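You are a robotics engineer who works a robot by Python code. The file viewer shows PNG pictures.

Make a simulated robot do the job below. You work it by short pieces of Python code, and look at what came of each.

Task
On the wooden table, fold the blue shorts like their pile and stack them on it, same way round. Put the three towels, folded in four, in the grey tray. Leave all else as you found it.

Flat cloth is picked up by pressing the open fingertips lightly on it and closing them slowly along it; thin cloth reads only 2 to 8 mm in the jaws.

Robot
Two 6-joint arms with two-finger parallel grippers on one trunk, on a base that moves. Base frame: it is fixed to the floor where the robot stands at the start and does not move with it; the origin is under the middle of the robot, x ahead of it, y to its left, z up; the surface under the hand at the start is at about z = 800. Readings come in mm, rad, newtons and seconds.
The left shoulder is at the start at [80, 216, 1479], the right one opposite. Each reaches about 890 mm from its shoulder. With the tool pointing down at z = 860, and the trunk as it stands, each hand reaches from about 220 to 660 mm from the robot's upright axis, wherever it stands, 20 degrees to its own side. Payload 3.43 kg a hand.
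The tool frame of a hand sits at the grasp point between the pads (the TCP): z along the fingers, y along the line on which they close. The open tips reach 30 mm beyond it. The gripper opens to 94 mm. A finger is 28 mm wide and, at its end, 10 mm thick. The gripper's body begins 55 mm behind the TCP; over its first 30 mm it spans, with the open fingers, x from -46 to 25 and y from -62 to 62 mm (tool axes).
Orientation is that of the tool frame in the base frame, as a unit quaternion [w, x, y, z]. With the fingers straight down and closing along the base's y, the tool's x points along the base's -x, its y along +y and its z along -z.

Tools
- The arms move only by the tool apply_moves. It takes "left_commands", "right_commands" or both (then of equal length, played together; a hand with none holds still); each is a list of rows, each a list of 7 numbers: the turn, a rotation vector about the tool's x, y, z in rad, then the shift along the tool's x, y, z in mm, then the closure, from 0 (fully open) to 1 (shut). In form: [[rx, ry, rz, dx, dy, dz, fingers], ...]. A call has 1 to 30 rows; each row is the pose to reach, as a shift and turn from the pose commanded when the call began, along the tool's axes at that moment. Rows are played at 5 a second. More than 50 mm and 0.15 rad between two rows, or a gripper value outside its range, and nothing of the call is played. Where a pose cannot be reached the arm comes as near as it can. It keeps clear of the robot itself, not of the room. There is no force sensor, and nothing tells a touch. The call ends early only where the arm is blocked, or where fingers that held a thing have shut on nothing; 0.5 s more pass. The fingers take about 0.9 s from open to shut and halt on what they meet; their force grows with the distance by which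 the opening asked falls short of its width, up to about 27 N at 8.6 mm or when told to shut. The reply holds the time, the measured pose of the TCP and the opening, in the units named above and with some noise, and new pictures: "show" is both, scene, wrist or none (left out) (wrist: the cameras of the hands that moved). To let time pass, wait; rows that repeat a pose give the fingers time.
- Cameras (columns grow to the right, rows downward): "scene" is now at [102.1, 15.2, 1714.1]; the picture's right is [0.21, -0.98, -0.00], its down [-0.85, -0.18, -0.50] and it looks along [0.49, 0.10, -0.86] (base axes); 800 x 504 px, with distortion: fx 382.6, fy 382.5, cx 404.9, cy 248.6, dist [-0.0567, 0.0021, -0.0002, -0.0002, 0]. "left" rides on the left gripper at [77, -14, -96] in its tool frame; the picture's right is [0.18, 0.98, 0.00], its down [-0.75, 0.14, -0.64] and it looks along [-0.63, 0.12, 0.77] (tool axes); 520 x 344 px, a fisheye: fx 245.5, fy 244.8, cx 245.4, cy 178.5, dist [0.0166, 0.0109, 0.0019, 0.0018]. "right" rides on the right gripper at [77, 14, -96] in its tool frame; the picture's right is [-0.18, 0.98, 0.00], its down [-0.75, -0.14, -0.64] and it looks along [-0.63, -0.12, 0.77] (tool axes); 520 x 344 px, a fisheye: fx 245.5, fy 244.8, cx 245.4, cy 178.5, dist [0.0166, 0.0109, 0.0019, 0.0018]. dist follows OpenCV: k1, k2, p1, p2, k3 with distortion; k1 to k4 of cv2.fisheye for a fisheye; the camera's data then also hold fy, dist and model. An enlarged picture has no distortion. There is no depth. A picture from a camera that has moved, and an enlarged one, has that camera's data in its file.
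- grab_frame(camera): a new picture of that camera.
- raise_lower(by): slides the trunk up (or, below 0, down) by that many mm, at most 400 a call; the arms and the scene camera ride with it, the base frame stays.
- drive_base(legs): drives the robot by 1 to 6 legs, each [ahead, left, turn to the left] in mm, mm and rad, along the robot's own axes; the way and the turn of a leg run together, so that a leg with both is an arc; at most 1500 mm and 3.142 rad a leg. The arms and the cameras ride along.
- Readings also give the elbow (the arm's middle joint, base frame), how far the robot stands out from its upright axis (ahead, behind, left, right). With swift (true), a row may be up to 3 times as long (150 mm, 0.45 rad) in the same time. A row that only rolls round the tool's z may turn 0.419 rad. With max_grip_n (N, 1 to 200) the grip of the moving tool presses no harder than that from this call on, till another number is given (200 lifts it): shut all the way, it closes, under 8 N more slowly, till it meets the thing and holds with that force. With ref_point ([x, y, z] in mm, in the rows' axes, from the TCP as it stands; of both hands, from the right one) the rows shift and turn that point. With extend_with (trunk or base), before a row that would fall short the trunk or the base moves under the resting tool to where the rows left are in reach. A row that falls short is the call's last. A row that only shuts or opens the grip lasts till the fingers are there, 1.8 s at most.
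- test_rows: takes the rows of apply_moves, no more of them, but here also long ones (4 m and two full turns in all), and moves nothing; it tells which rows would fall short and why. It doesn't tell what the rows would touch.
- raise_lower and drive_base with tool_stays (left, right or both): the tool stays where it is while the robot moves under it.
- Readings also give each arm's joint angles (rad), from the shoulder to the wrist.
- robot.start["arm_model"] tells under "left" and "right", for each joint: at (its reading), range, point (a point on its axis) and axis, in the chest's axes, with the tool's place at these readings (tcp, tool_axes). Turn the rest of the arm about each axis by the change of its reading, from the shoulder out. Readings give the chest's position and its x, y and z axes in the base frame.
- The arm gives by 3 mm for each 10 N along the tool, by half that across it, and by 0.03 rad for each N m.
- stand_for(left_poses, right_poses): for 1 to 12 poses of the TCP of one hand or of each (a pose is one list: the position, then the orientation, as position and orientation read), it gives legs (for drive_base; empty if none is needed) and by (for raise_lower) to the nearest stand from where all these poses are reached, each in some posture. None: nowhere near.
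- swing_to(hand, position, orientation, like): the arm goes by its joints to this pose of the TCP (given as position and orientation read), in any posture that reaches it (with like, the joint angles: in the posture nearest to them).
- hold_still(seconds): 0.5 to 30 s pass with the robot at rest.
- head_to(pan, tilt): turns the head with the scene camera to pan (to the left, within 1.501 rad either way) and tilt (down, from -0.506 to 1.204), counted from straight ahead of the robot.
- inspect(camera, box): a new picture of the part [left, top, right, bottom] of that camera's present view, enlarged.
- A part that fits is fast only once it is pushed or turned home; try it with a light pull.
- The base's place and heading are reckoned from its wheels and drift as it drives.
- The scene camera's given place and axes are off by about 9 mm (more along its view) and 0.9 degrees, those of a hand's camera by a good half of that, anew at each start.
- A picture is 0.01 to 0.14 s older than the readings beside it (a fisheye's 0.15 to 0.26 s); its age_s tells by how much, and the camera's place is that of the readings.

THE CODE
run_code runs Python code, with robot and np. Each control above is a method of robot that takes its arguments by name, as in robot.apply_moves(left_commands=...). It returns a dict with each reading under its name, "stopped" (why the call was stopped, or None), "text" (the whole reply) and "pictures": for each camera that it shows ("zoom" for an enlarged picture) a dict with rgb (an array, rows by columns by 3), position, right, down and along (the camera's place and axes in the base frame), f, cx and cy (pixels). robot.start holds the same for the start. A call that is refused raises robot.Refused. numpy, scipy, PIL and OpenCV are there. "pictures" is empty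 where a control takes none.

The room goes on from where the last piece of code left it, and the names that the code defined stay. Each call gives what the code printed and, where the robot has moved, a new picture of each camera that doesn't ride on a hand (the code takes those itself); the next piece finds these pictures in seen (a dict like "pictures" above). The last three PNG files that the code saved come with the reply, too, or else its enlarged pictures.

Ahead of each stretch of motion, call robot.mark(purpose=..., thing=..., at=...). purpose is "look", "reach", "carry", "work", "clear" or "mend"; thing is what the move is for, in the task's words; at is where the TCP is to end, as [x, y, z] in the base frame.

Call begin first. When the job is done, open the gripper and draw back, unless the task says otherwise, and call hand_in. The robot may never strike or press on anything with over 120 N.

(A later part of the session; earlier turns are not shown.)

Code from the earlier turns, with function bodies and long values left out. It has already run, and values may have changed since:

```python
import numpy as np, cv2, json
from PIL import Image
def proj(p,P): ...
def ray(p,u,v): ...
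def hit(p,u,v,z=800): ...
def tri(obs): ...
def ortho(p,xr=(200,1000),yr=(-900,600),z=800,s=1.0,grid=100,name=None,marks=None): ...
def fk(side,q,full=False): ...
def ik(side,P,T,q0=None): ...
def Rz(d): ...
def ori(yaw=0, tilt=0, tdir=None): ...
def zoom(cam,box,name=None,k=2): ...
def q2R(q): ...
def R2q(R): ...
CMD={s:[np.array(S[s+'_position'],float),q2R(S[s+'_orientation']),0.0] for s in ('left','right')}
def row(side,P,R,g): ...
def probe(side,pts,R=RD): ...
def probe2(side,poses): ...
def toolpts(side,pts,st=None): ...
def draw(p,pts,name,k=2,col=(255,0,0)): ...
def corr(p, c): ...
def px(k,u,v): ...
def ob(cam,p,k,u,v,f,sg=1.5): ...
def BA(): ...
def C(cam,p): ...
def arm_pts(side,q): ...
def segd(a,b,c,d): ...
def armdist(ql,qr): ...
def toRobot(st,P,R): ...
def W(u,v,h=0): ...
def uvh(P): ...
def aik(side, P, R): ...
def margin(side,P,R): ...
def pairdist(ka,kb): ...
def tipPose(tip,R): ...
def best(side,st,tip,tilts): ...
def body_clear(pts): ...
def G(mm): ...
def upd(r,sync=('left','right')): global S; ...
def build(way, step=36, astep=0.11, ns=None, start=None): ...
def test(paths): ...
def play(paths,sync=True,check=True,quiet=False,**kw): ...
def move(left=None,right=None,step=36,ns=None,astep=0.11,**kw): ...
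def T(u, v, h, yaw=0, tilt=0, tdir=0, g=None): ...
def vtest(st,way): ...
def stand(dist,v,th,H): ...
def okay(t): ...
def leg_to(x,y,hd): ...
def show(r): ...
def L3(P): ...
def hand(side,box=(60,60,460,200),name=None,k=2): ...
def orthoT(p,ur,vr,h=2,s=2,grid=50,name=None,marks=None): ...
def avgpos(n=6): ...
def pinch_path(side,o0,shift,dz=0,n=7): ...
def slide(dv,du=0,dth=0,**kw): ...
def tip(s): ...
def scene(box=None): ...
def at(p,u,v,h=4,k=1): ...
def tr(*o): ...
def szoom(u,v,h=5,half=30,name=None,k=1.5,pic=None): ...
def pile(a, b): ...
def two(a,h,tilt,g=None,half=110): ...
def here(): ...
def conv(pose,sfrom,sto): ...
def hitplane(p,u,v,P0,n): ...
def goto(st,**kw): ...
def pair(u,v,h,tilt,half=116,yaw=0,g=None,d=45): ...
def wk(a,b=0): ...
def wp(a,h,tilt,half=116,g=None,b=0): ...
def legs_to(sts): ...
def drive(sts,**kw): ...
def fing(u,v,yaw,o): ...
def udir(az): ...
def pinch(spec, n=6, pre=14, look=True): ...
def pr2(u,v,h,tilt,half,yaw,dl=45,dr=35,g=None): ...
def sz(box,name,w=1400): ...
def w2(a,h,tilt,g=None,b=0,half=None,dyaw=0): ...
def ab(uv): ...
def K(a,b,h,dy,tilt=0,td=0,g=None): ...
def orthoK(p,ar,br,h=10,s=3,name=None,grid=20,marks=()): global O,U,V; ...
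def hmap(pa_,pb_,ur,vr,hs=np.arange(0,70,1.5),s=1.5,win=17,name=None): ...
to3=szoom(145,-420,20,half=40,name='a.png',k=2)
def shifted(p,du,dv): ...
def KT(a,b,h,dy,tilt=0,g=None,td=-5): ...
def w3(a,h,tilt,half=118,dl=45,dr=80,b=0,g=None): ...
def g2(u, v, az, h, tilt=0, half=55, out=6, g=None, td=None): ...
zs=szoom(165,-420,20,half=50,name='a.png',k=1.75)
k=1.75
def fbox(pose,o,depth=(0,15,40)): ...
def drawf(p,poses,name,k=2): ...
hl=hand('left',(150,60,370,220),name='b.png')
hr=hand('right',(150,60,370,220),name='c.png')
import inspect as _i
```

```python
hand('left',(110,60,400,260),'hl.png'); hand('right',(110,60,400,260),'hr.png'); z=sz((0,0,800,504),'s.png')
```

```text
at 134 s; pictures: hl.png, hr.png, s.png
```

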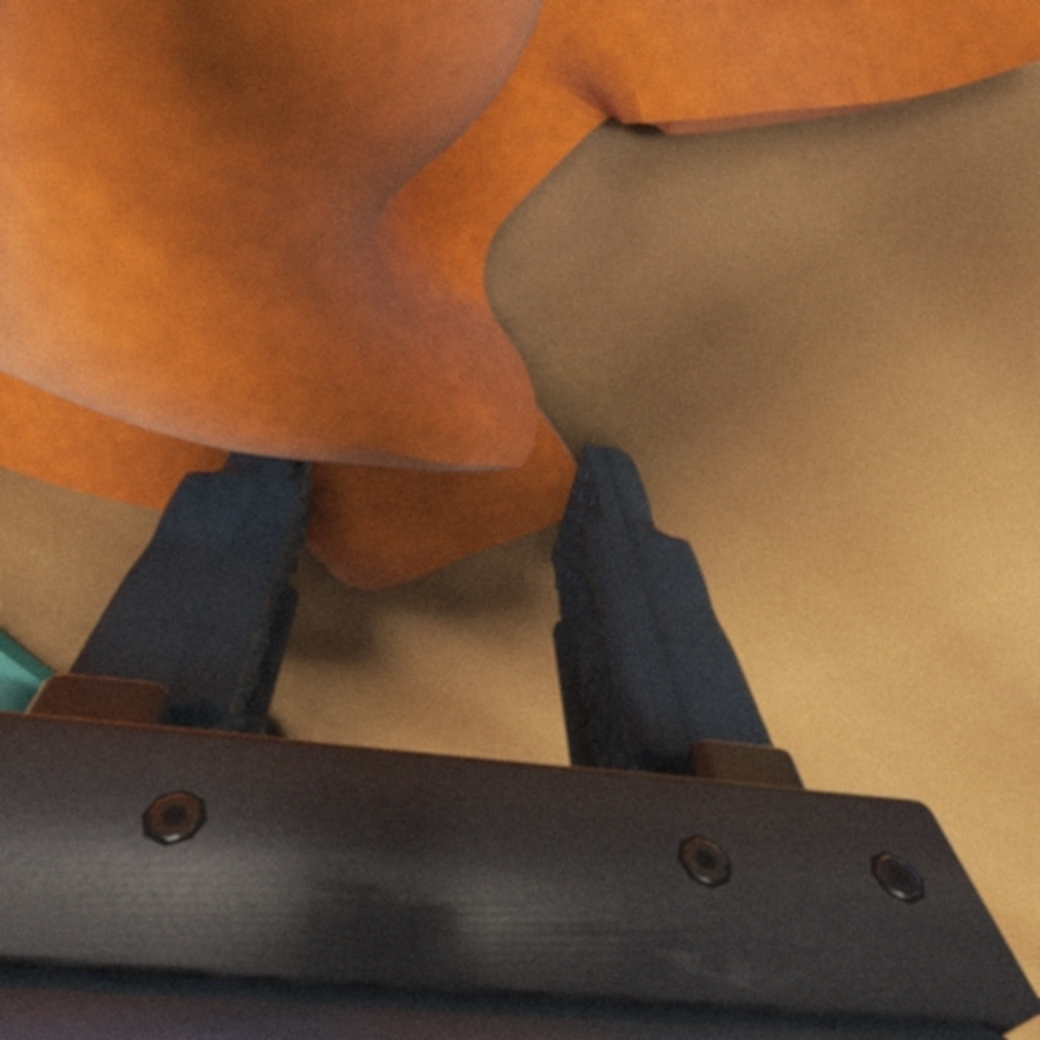

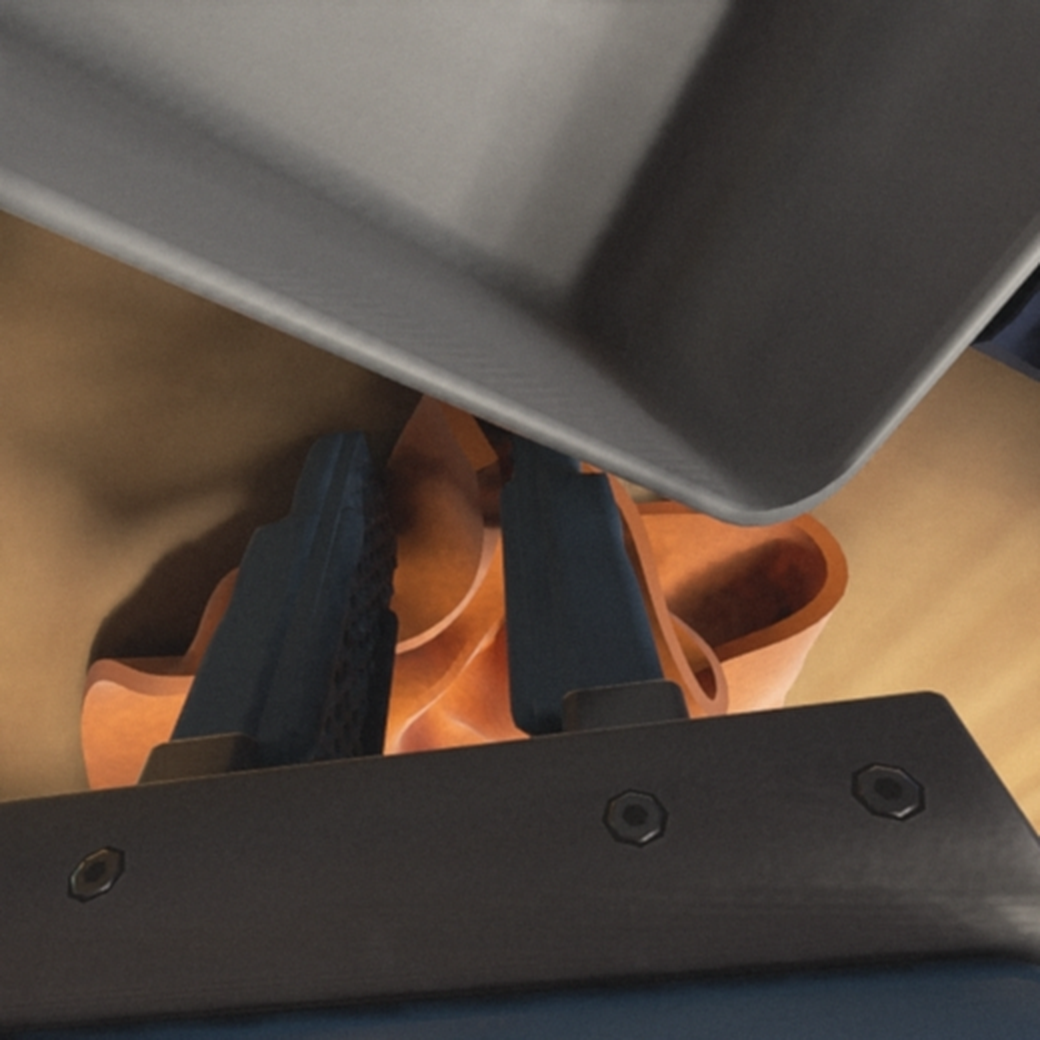

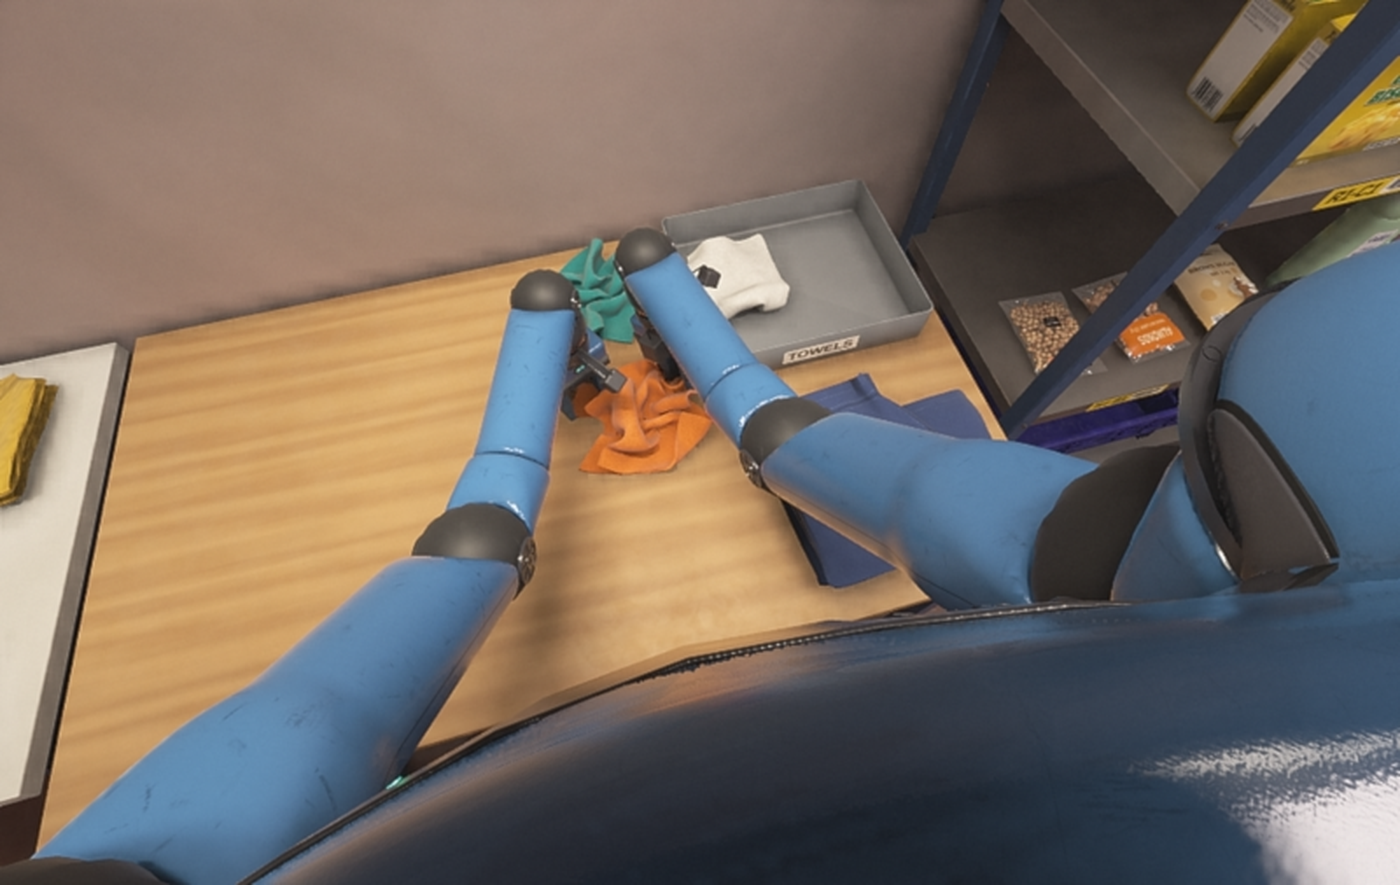

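```python
robot.mark(purpose='reach',thing='orange towel',at=L3(CMD['left'][0]))
r=play({'left':pinch_path('left',52,udir(-62)*8,2.0,8),'right':pinch_path('right',27,np.zeros(3),0,8)},sync=False)
hand('left',(110,60,400,260),'hl.png'); hand('right',(110,60,400,260),'hr.png'); z=sz((290,140,450,300),'s.png',1000)
```

```text
left rows 9 uvh [ 183.3 -346.8   38.9] err [0.1 0.8 3.4] ang 0.005 open 3.8 t 136.8
right rows 9 uvh [ 183.7 -491.7   38.3] err [-1.1 -0.6 -0. ] ang 0.004 open 3.1 t 136.8
at 137 s; pictures: scene, hl.png, hr.png, s.png
```

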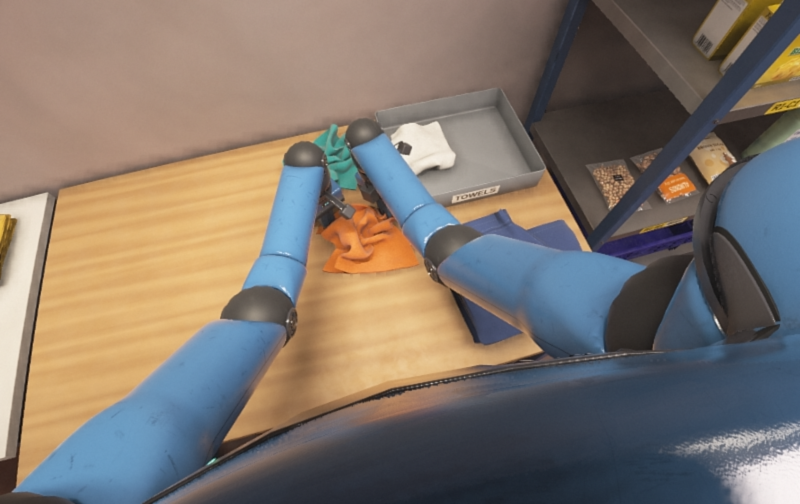

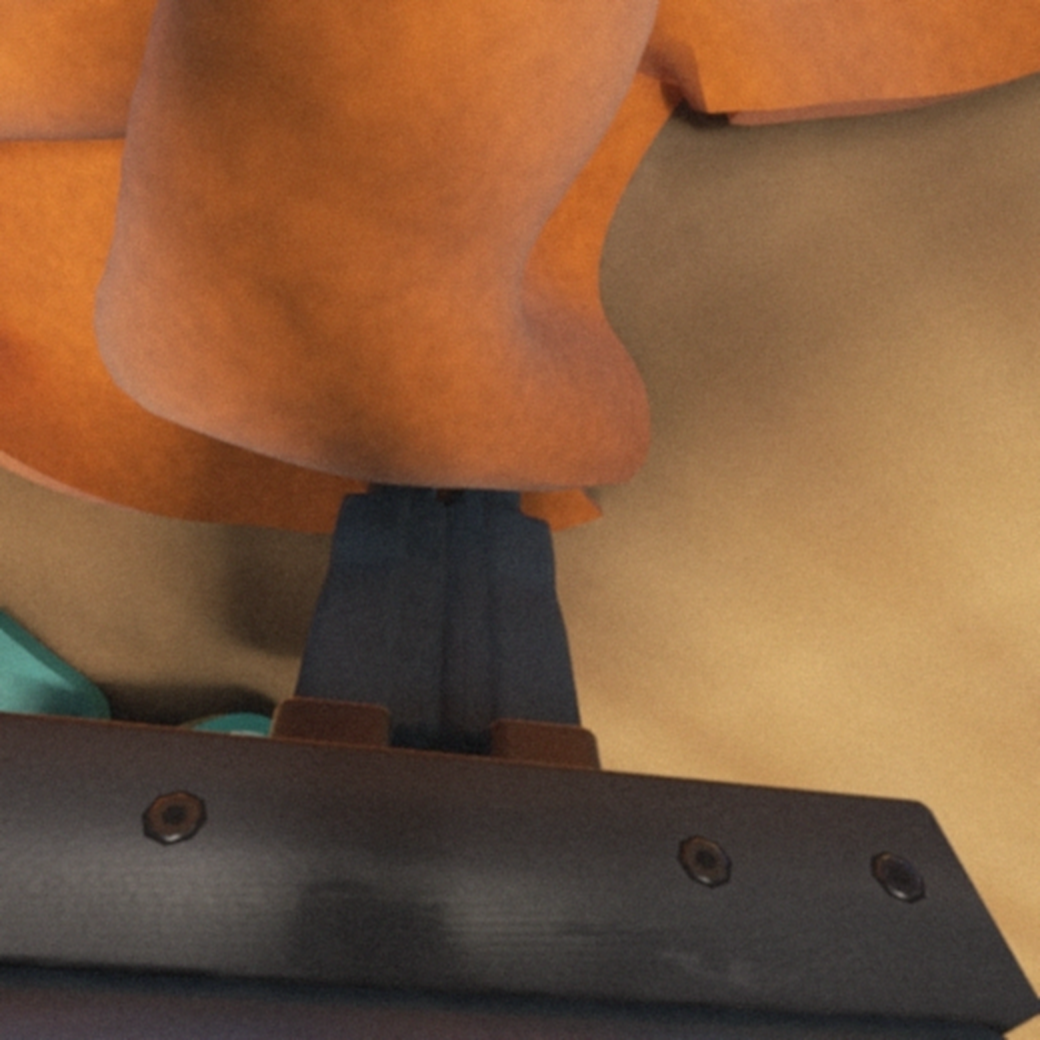

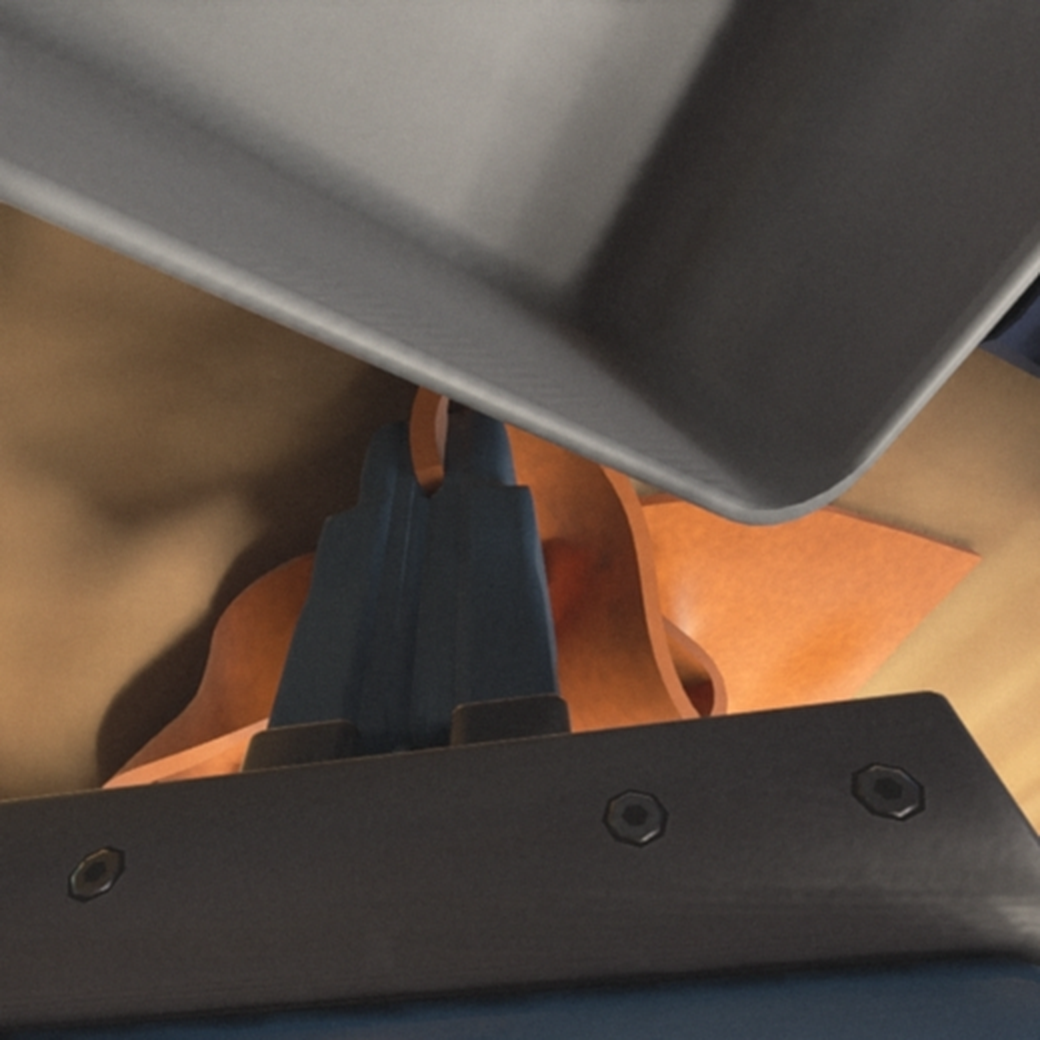

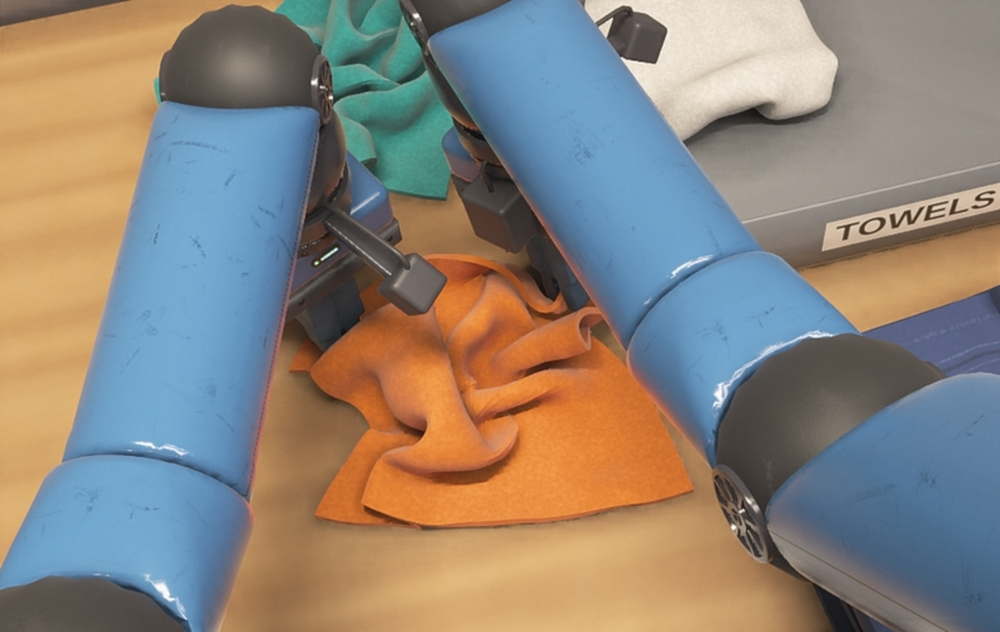

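```python
robot.mark(purpose='work',thing='orange towel',at=L3(T(178,-335,45,22,8,0)[0]))
r=move(left=[T(180,-338,42,22,8,0)],right=[T(176,-493,42,126,14,215)],ns=[3])
hand('left',(110,60,400,260),'hl.png'); hand('right',(110,60,400,260),'hr.png'); z=sz((290,140,450,300),'s.png',1000)
```

```text
left rows 3 uvh [ 174.5 -339.2   71.1] err [-1.4 -1.1 -0.6] ang 0.005 open 3.6 t 138.5
right rows 3 uvh [ 181.3 -489.5   70.9] err [-0.7 -0.6 -0.2] ang 0.005 open 2.9 t 138.5
at 139 s; pictures: scene, hl.png, hr.png, s.png
```

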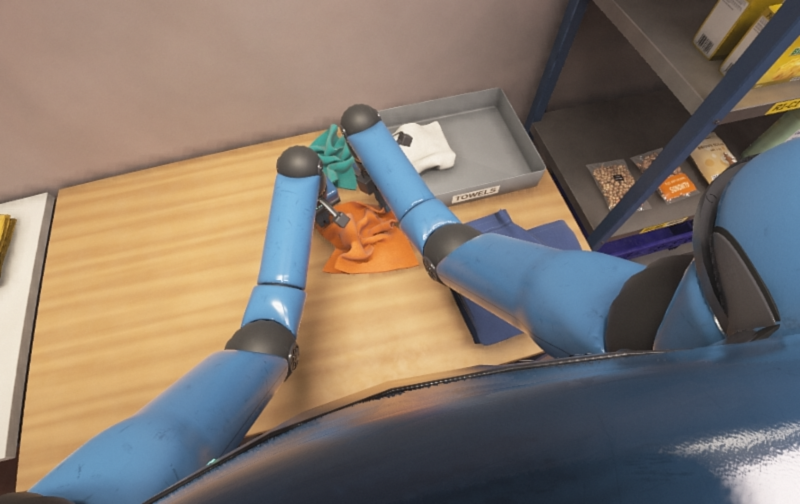

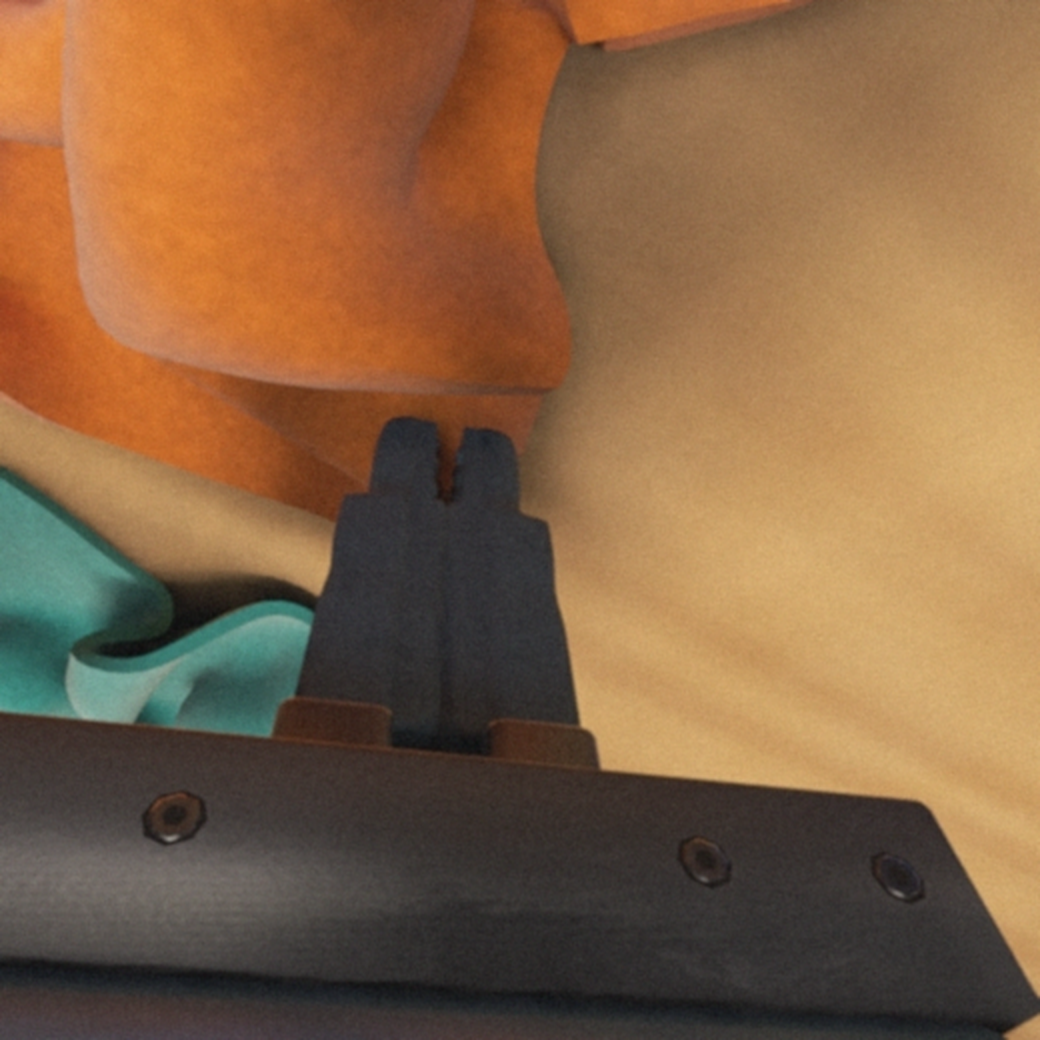

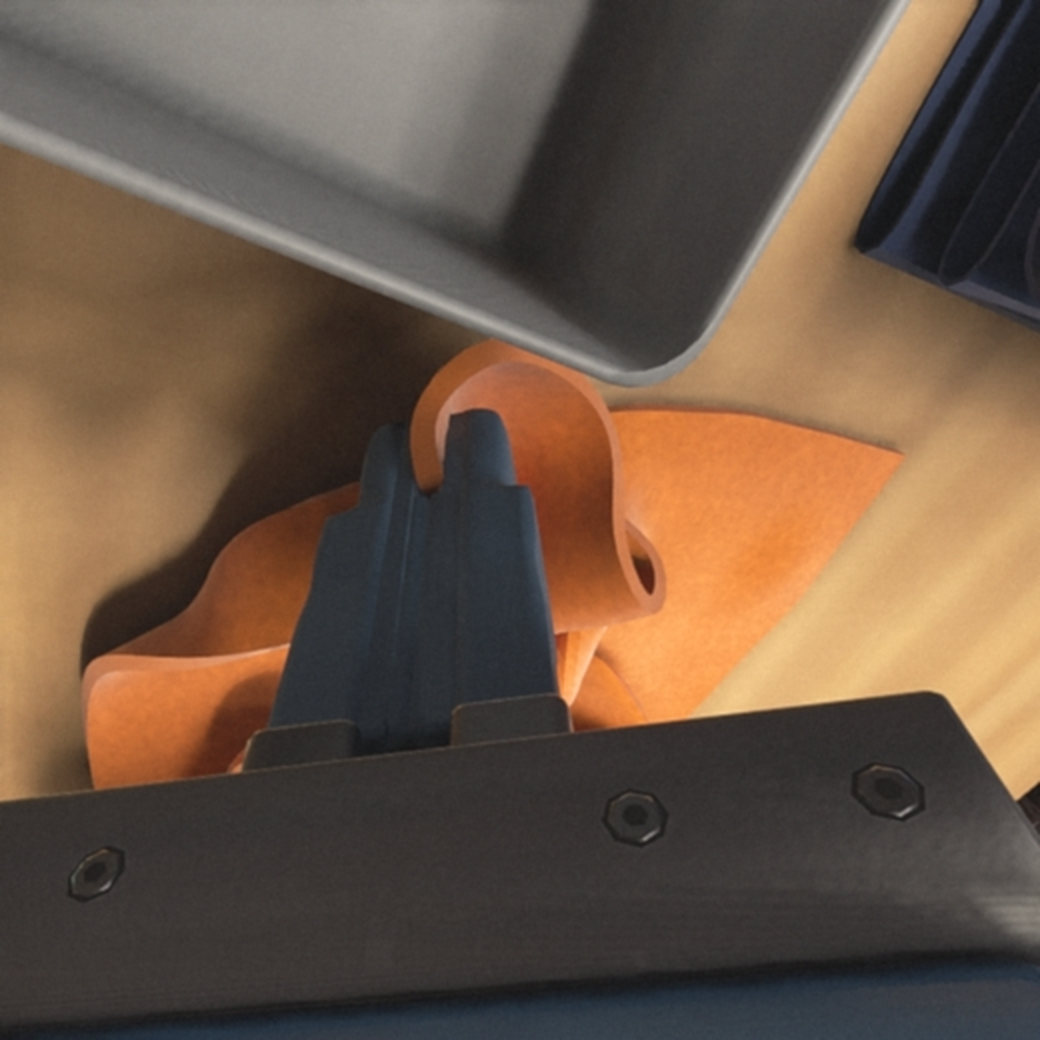

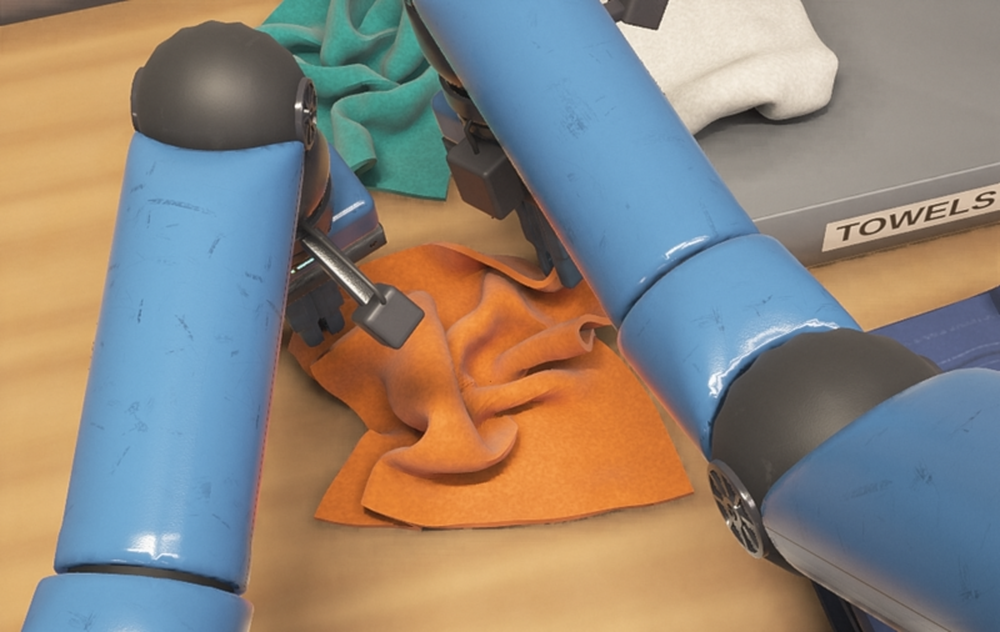

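```python
zA=hand('left',(150,110,350,250),None)
robot.mark(purpose='mend',thing='orange towel',at=L3(T(175,-332,48,22,8,0)[0]))
r=move(left=[T(175,-332,48,22,8,0,G(64))])
zB=hand('left',(150,110,350,250),'hl.png'); zS=sz((315,195,365,250),'s.png',1000)
print(zS['rgb'].shape)
```

```text
left rows 3 uvh [ 170.8 -331.7   78.2] err [-0.   0.3  0.5] ang 0.006 open 63.4 t 139.6
(506, 800, 3)
at 140 s; pictures: scene, hl.png, s.png
```

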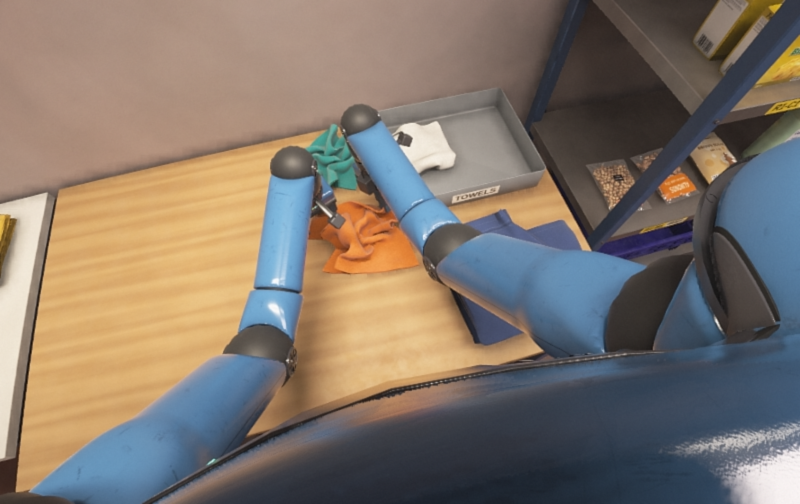

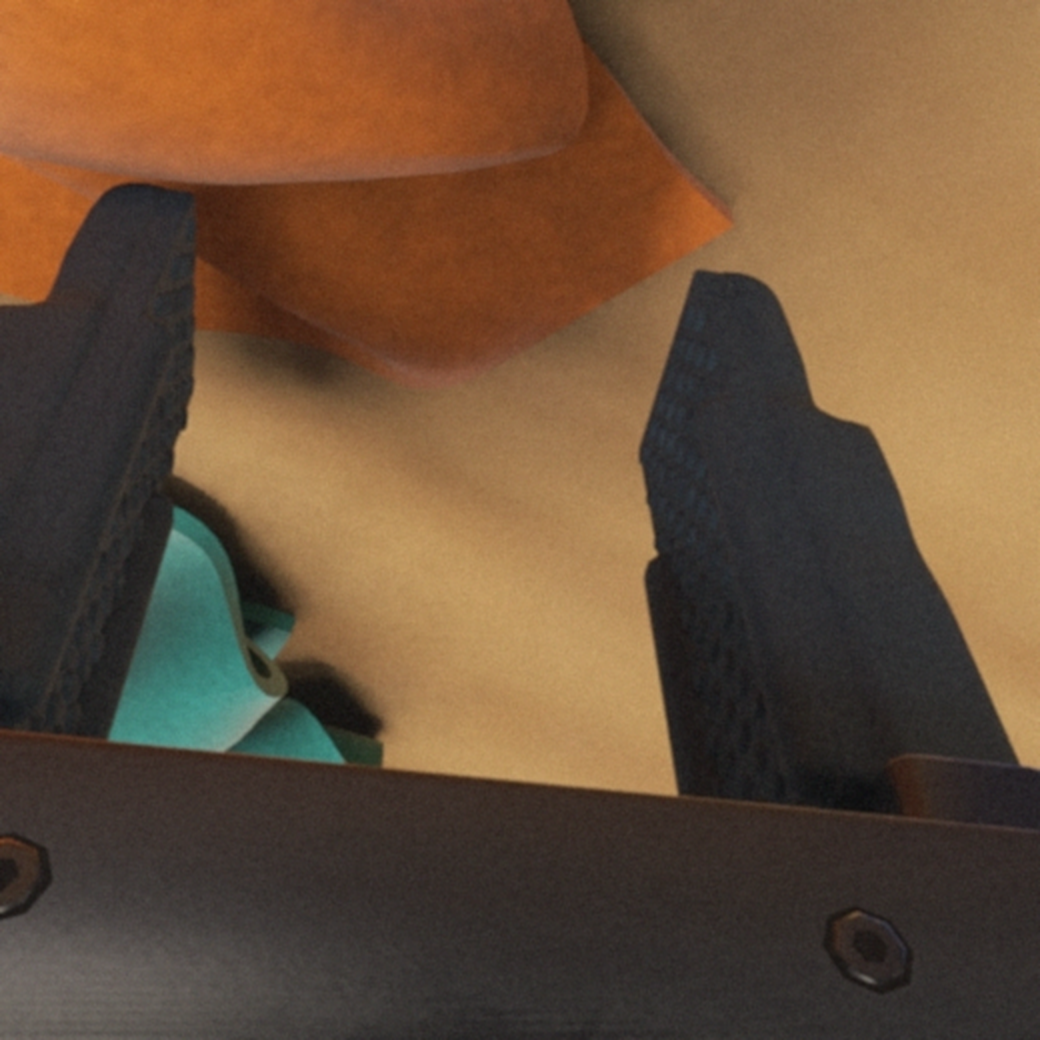

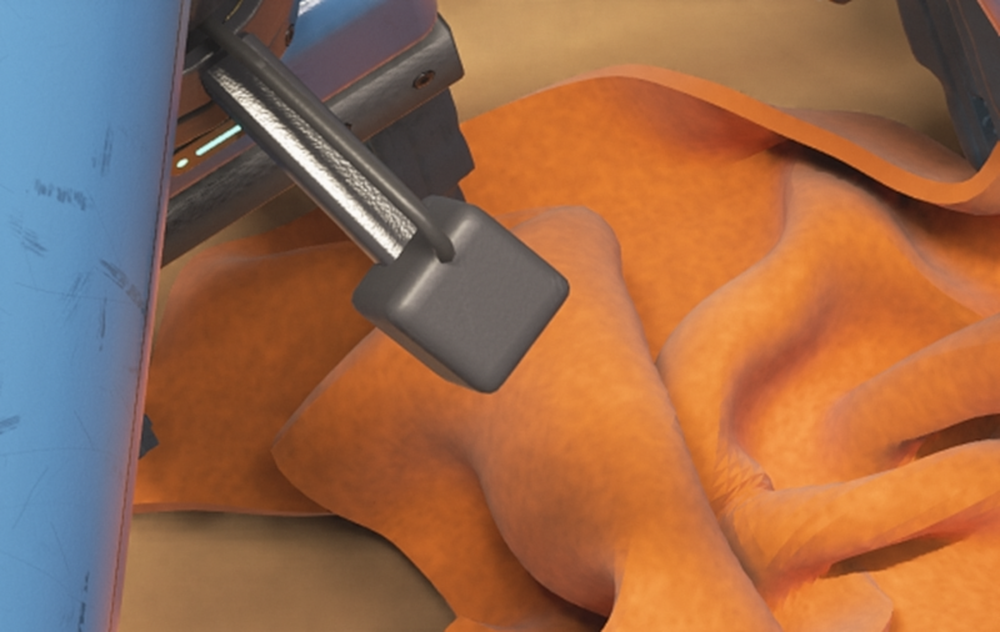

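```python
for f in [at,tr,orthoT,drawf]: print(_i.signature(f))
for h in (4,10,16,22):
    print(h,[np.round(at(zB,*p,h,2),1).tolist() for p in [(735,220),(440,385),(590,45),(200,260),(200,328),(320,345),(570,150),(220,185)]])
    print('   s',[np.round(at(zS,*p,h,1.25),1).tolist() for p in [(135,510),(330,515),(190,262),(272,450),(310,220)]])
zW=hand('left',(60,0,460,260),'hl.png')
```

```text
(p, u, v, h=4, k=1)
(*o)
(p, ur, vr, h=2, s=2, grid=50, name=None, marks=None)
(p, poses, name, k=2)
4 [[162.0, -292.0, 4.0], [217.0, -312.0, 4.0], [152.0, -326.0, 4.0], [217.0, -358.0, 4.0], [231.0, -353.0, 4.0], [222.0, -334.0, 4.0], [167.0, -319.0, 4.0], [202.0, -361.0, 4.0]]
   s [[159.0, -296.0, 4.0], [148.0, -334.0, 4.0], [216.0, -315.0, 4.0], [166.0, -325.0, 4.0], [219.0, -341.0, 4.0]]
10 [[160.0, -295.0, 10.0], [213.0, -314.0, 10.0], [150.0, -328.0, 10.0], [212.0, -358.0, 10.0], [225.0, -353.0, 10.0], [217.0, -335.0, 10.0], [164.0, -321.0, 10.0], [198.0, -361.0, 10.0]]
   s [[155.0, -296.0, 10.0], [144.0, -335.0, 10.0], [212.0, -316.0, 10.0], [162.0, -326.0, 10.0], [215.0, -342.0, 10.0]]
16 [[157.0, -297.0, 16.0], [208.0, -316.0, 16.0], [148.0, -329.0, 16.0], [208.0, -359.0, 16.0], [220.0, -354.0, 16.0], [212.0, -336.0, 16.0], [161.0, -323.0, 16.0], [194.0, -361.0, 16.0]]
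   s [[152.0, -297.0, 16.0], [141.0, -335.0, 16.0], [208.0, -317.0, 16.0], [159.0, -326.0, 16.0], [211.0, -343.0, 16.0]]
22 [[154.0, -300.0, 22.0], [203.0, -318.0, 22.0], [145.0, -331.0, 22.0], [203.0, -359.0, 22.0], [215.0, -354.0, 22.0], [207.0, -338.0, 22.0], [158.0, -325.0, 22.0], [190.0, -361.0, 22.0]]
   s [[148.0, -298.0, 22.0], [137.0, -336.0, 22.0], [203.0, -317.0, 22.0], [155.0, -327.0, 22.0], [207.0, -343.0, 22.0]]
at 140 s; pictures: hl.png
```

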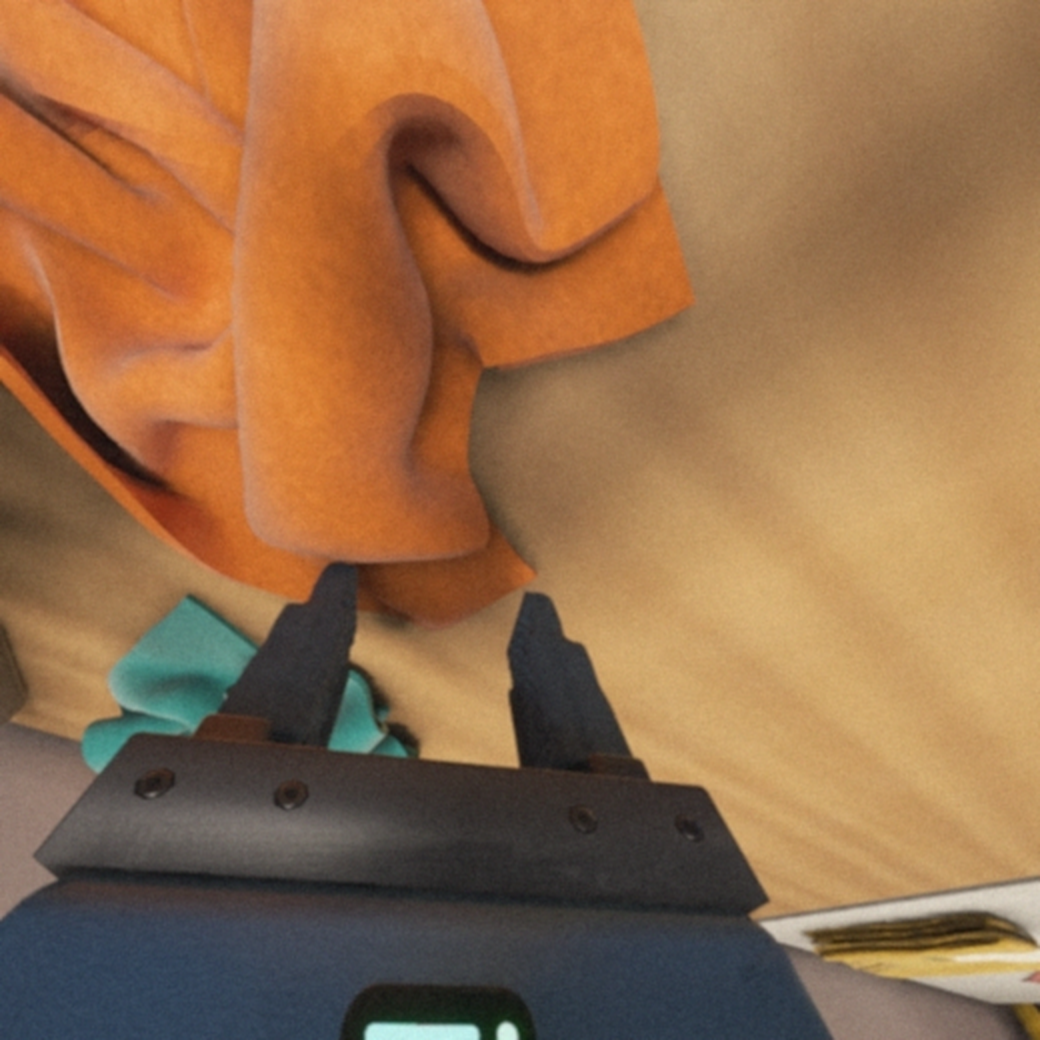

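```python
az=-55; cn=np.array([161.5,-293.]); cc=cn+24*np.array([np.cos(np.radians(az)),np.sin(np.radians(az))])
pL=T(*cc,3.5,az+90,3.2,az)
print(cc)
drawf(zB,[(pL,54)],'hl.png')
```

```text
[ 175.26583447 -312.65964906]
at 140 s; pictures: hl.png
```

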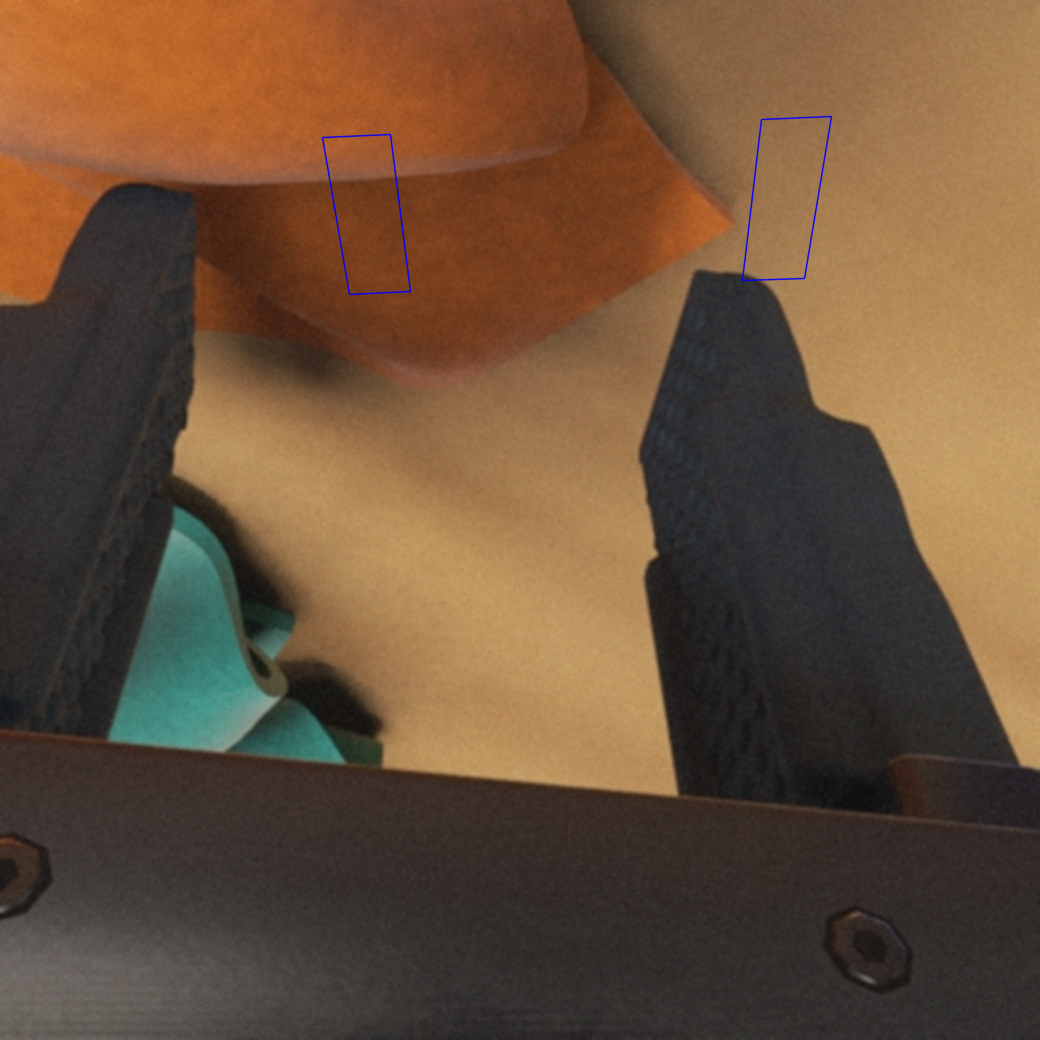

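```python
cc=cc+np.array([1.5,1.0])
robot.mark(purpose='mend',thing='orange towel',at=L3(T(*cc,2,35,3.2,az)[0]))
r=move(left=[T(cc[0]+3,cc[1]+1,24,35,3.2,az,G(54)),T(*cc,2,35,3.2,az)],ns=[2,3],sync=False)
print(tip('left'))
zB=hand('left',(150,110,350,250),'hl.png')
```

```text
left rows 6 uvh [ 177.3 -310.2   35.4] err [ 1.5 -0.   3.4] ang 0.006 open 53.5 t 141.2
[ 178.38839088 -311.48797206    5.44975722]
at 141 s; pictures: scene, hl.png
```

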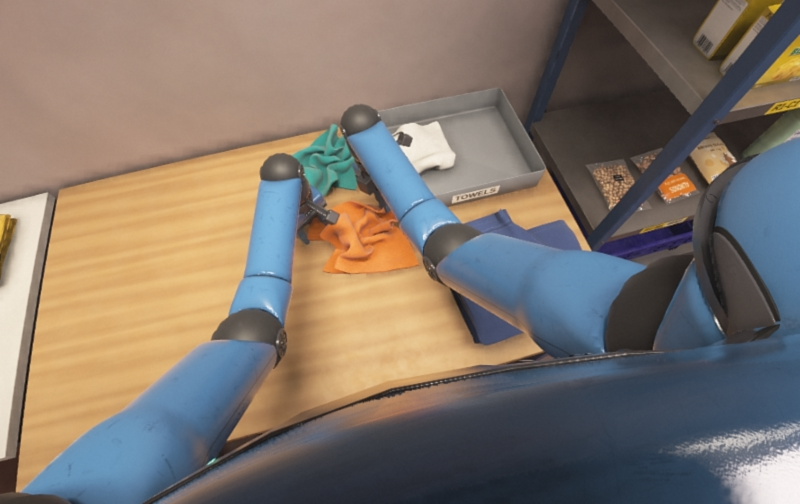

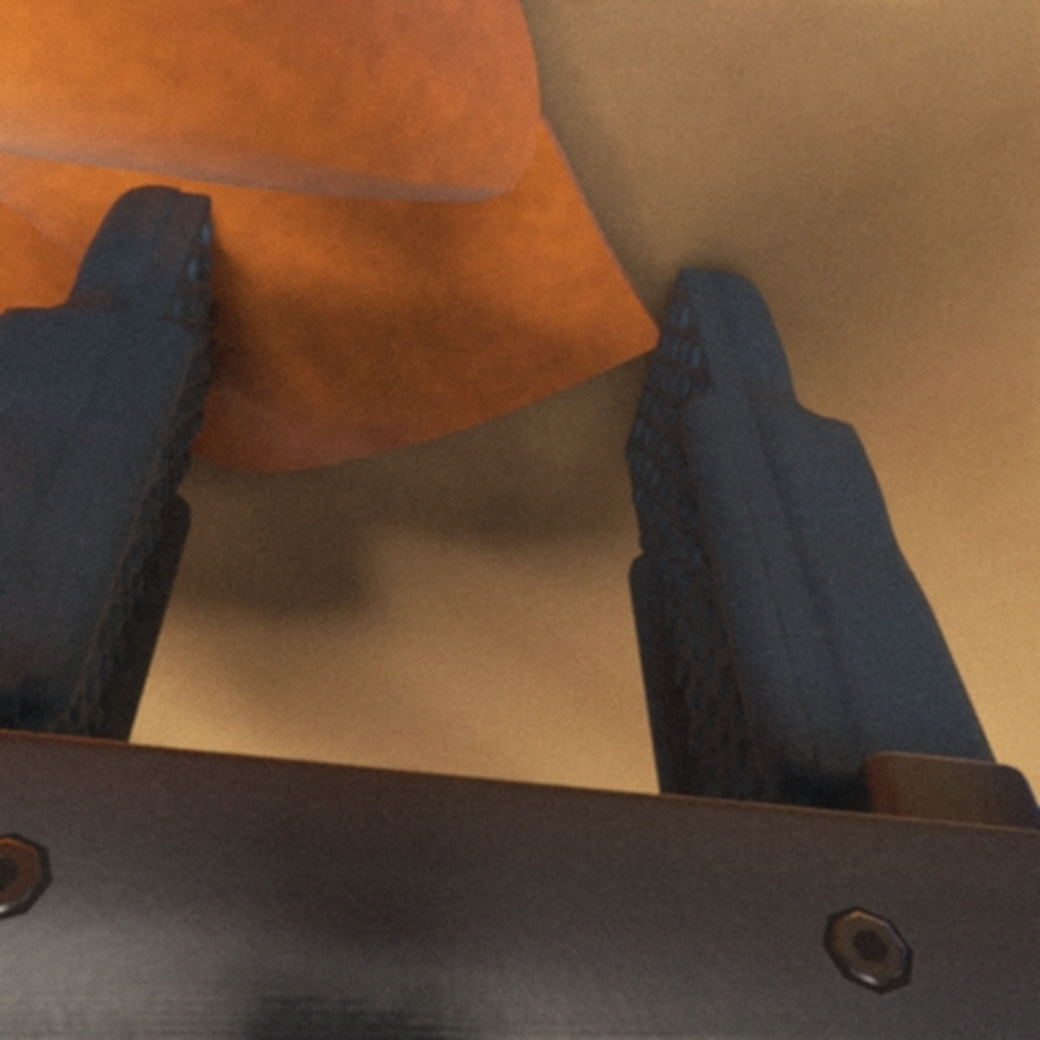

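```python
def pinch_lean(c,az,yaw,o0,hin,hout,f=0.85,n=9,press=2.0,tmax=11,tilt0=0,tdir0=0):
    # inner finger (towards az) at height hin, outer finger at hout; keep both on their level while closing
    d=np.array([np.cos(np.radians(az)),np.sin(np.radians(az))]); L=[]
    for i in range(0,n+1):
        o=o0*(1-i/n); fr=np.clip((i-1)/n,0,1); oo=o0*(1-fr)
        t=min(tmax,np.degrees(np.arcsin(min(1,(hin-hout)/(oo+10)))))
        hc=hin-(oo/2+5)*np.sin(np.radians(t))-press
        L.append(T(*(np.array(c)+d*f*(o0-8)/2*fr),hc,yaw,t,az,G(o) if i<n else 1.0))
    L.append(L[-1]); return L
Lp=pinch_lean(cc,az,35,54,7.1,1.2,press=2.4)
r=play({'left':Lp},sync=False); print(tip('left'))
zB=hand('left',(150,110,350,250),'hl.png')
```

```text
left rows 11 uvh [ 183.8 -320.    34.4] err [0.5 1.1 1.8] ang 0.006 open 8.2 t 143.7
[ 187.0980732  -324.71442365    4.94530237]
at 144 s; pictures: scene, hl.png
```

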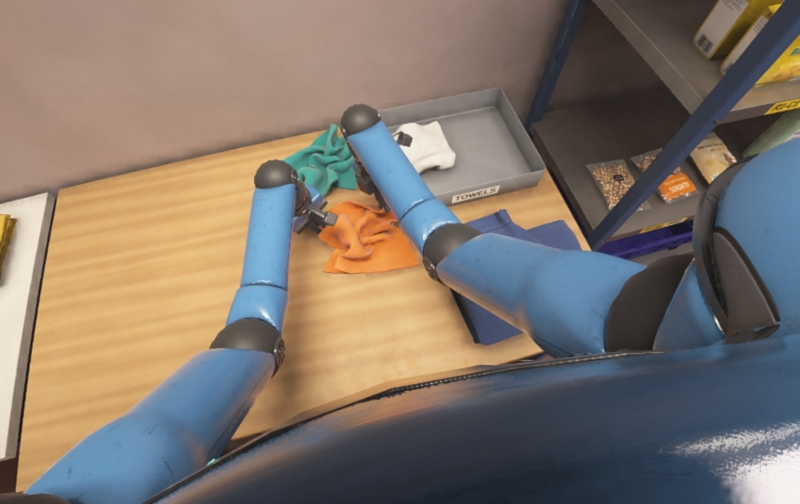

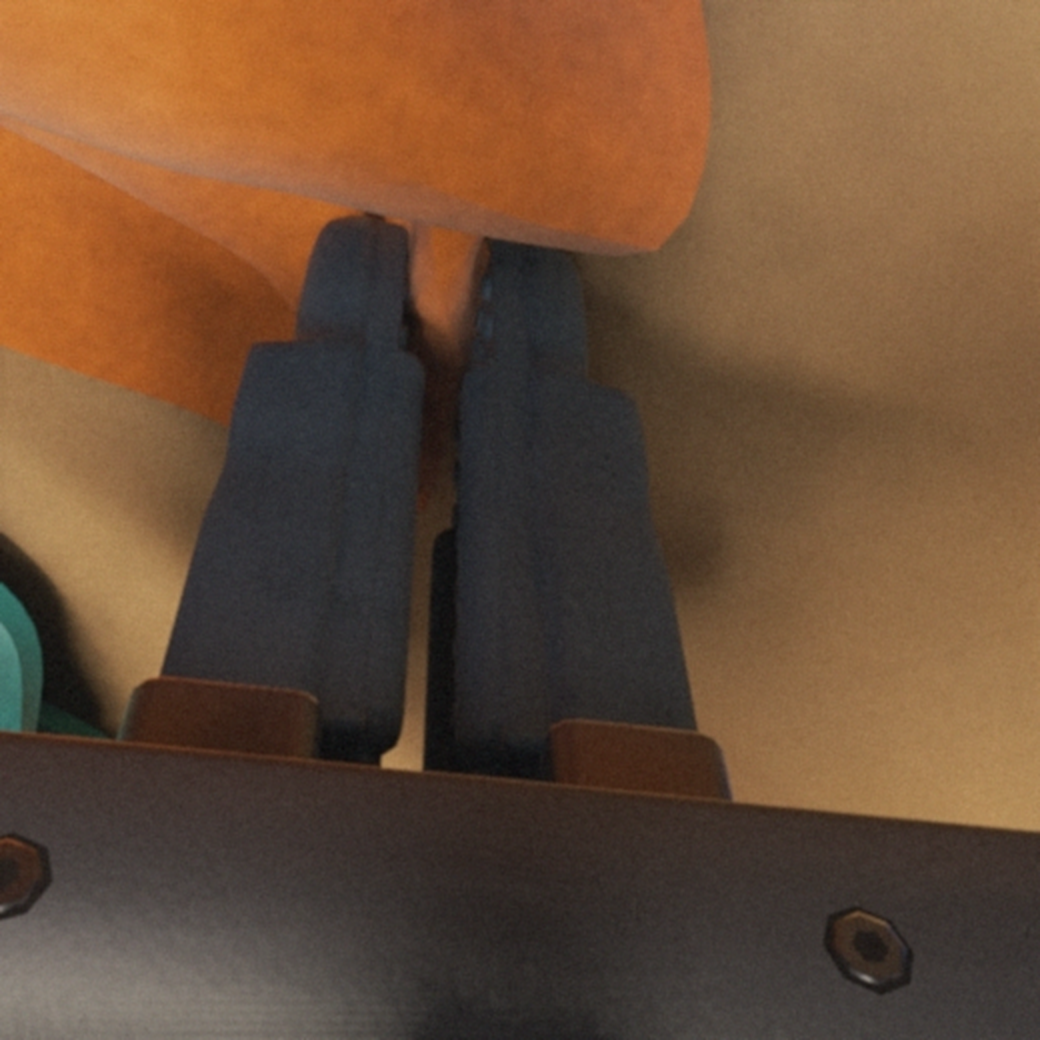

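```python
A=[(T(178,-318,60,24,14,-25),T(165,-492,70,118,17,270)),(T(170,-310,120,5,24,0),T(150,-490,120,100,22,0)),(T(190,-280,230,-35,40,0),T(130,-480,230,70,40,0)),w3(140,330,48,half=110,dl=35)]
way={'left':[a[0] for a in A],'right':[a[1] for a in A]}
pa=build(way,step=40); t=test(pa); print(okay(t), len(pa['left']))
for i in range(0,len(pa['left']),2):
    print([np.round(uvh(pa[s][i][0]+30*pa[s][i][1][:,2])).tolist() for s in pa],[np.round(pa[s][i][1][:,2],2).tolist() for s in pa])
```

```text
True 20
[[185.0, -324.0, 15.0], [174.0, -493.0, 47.0]] [[0.12, -0.16, -0.98], [-0.17, -0.17, -0.97]]
[[178.0, -318.0, 60.0], [165.0, -492.0, 70.0]] [[0.21, -0.12, -0.97], [-0.02, -0.29, -0.96]]
[[174.0, -315.0, 82.0], [159.0, -491.0, 85.0]] [[0.28, -0.09, -0.96], [0.09, -0.21, -0.97]]
[[170.0, -313.0, 100.0], [155.0, -490.0, 101.0]] [[0.34, -0.06, -0.94], [0.24, -0.1, -0.96]]
[[170.0, -310.0, 120.0], [150.0, -490.0, 120.0]] [[0.41, -0.03, -0.91], [0.37, -0.03, -0.93]]
[[173.0, -302.0, 146.0], [143.0, -488.0, 145.0]] [[0.48, -0.02, -0.88], [0.47, -0.02, -0.88]]
[[178.0, -290.0, 176.0], [135.0, -483.0, 176.0]] [[0.55, -0.02, -0.84], [0.55, -0.02, -0.84]]
[[186.0, -281.0, 211.0], [130.0, -480.0, 211.0]] [[0.61, -0.04, -0.79], [0.61, -0.04, -0.79]]
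[[199.0, -282.0, 257.0], [132.0, -482.0, 257.0]] [[0.67, -0.07, -0.74], [0.67, -0.07, -0.74]]
[[228.0, -292.0, 318.0], [139.0, -492.0, 318.0]] [[0.72, -0.12, -0.68], [0.72, -0.12, -0.68]]
at 144 s; pictures: scene
```

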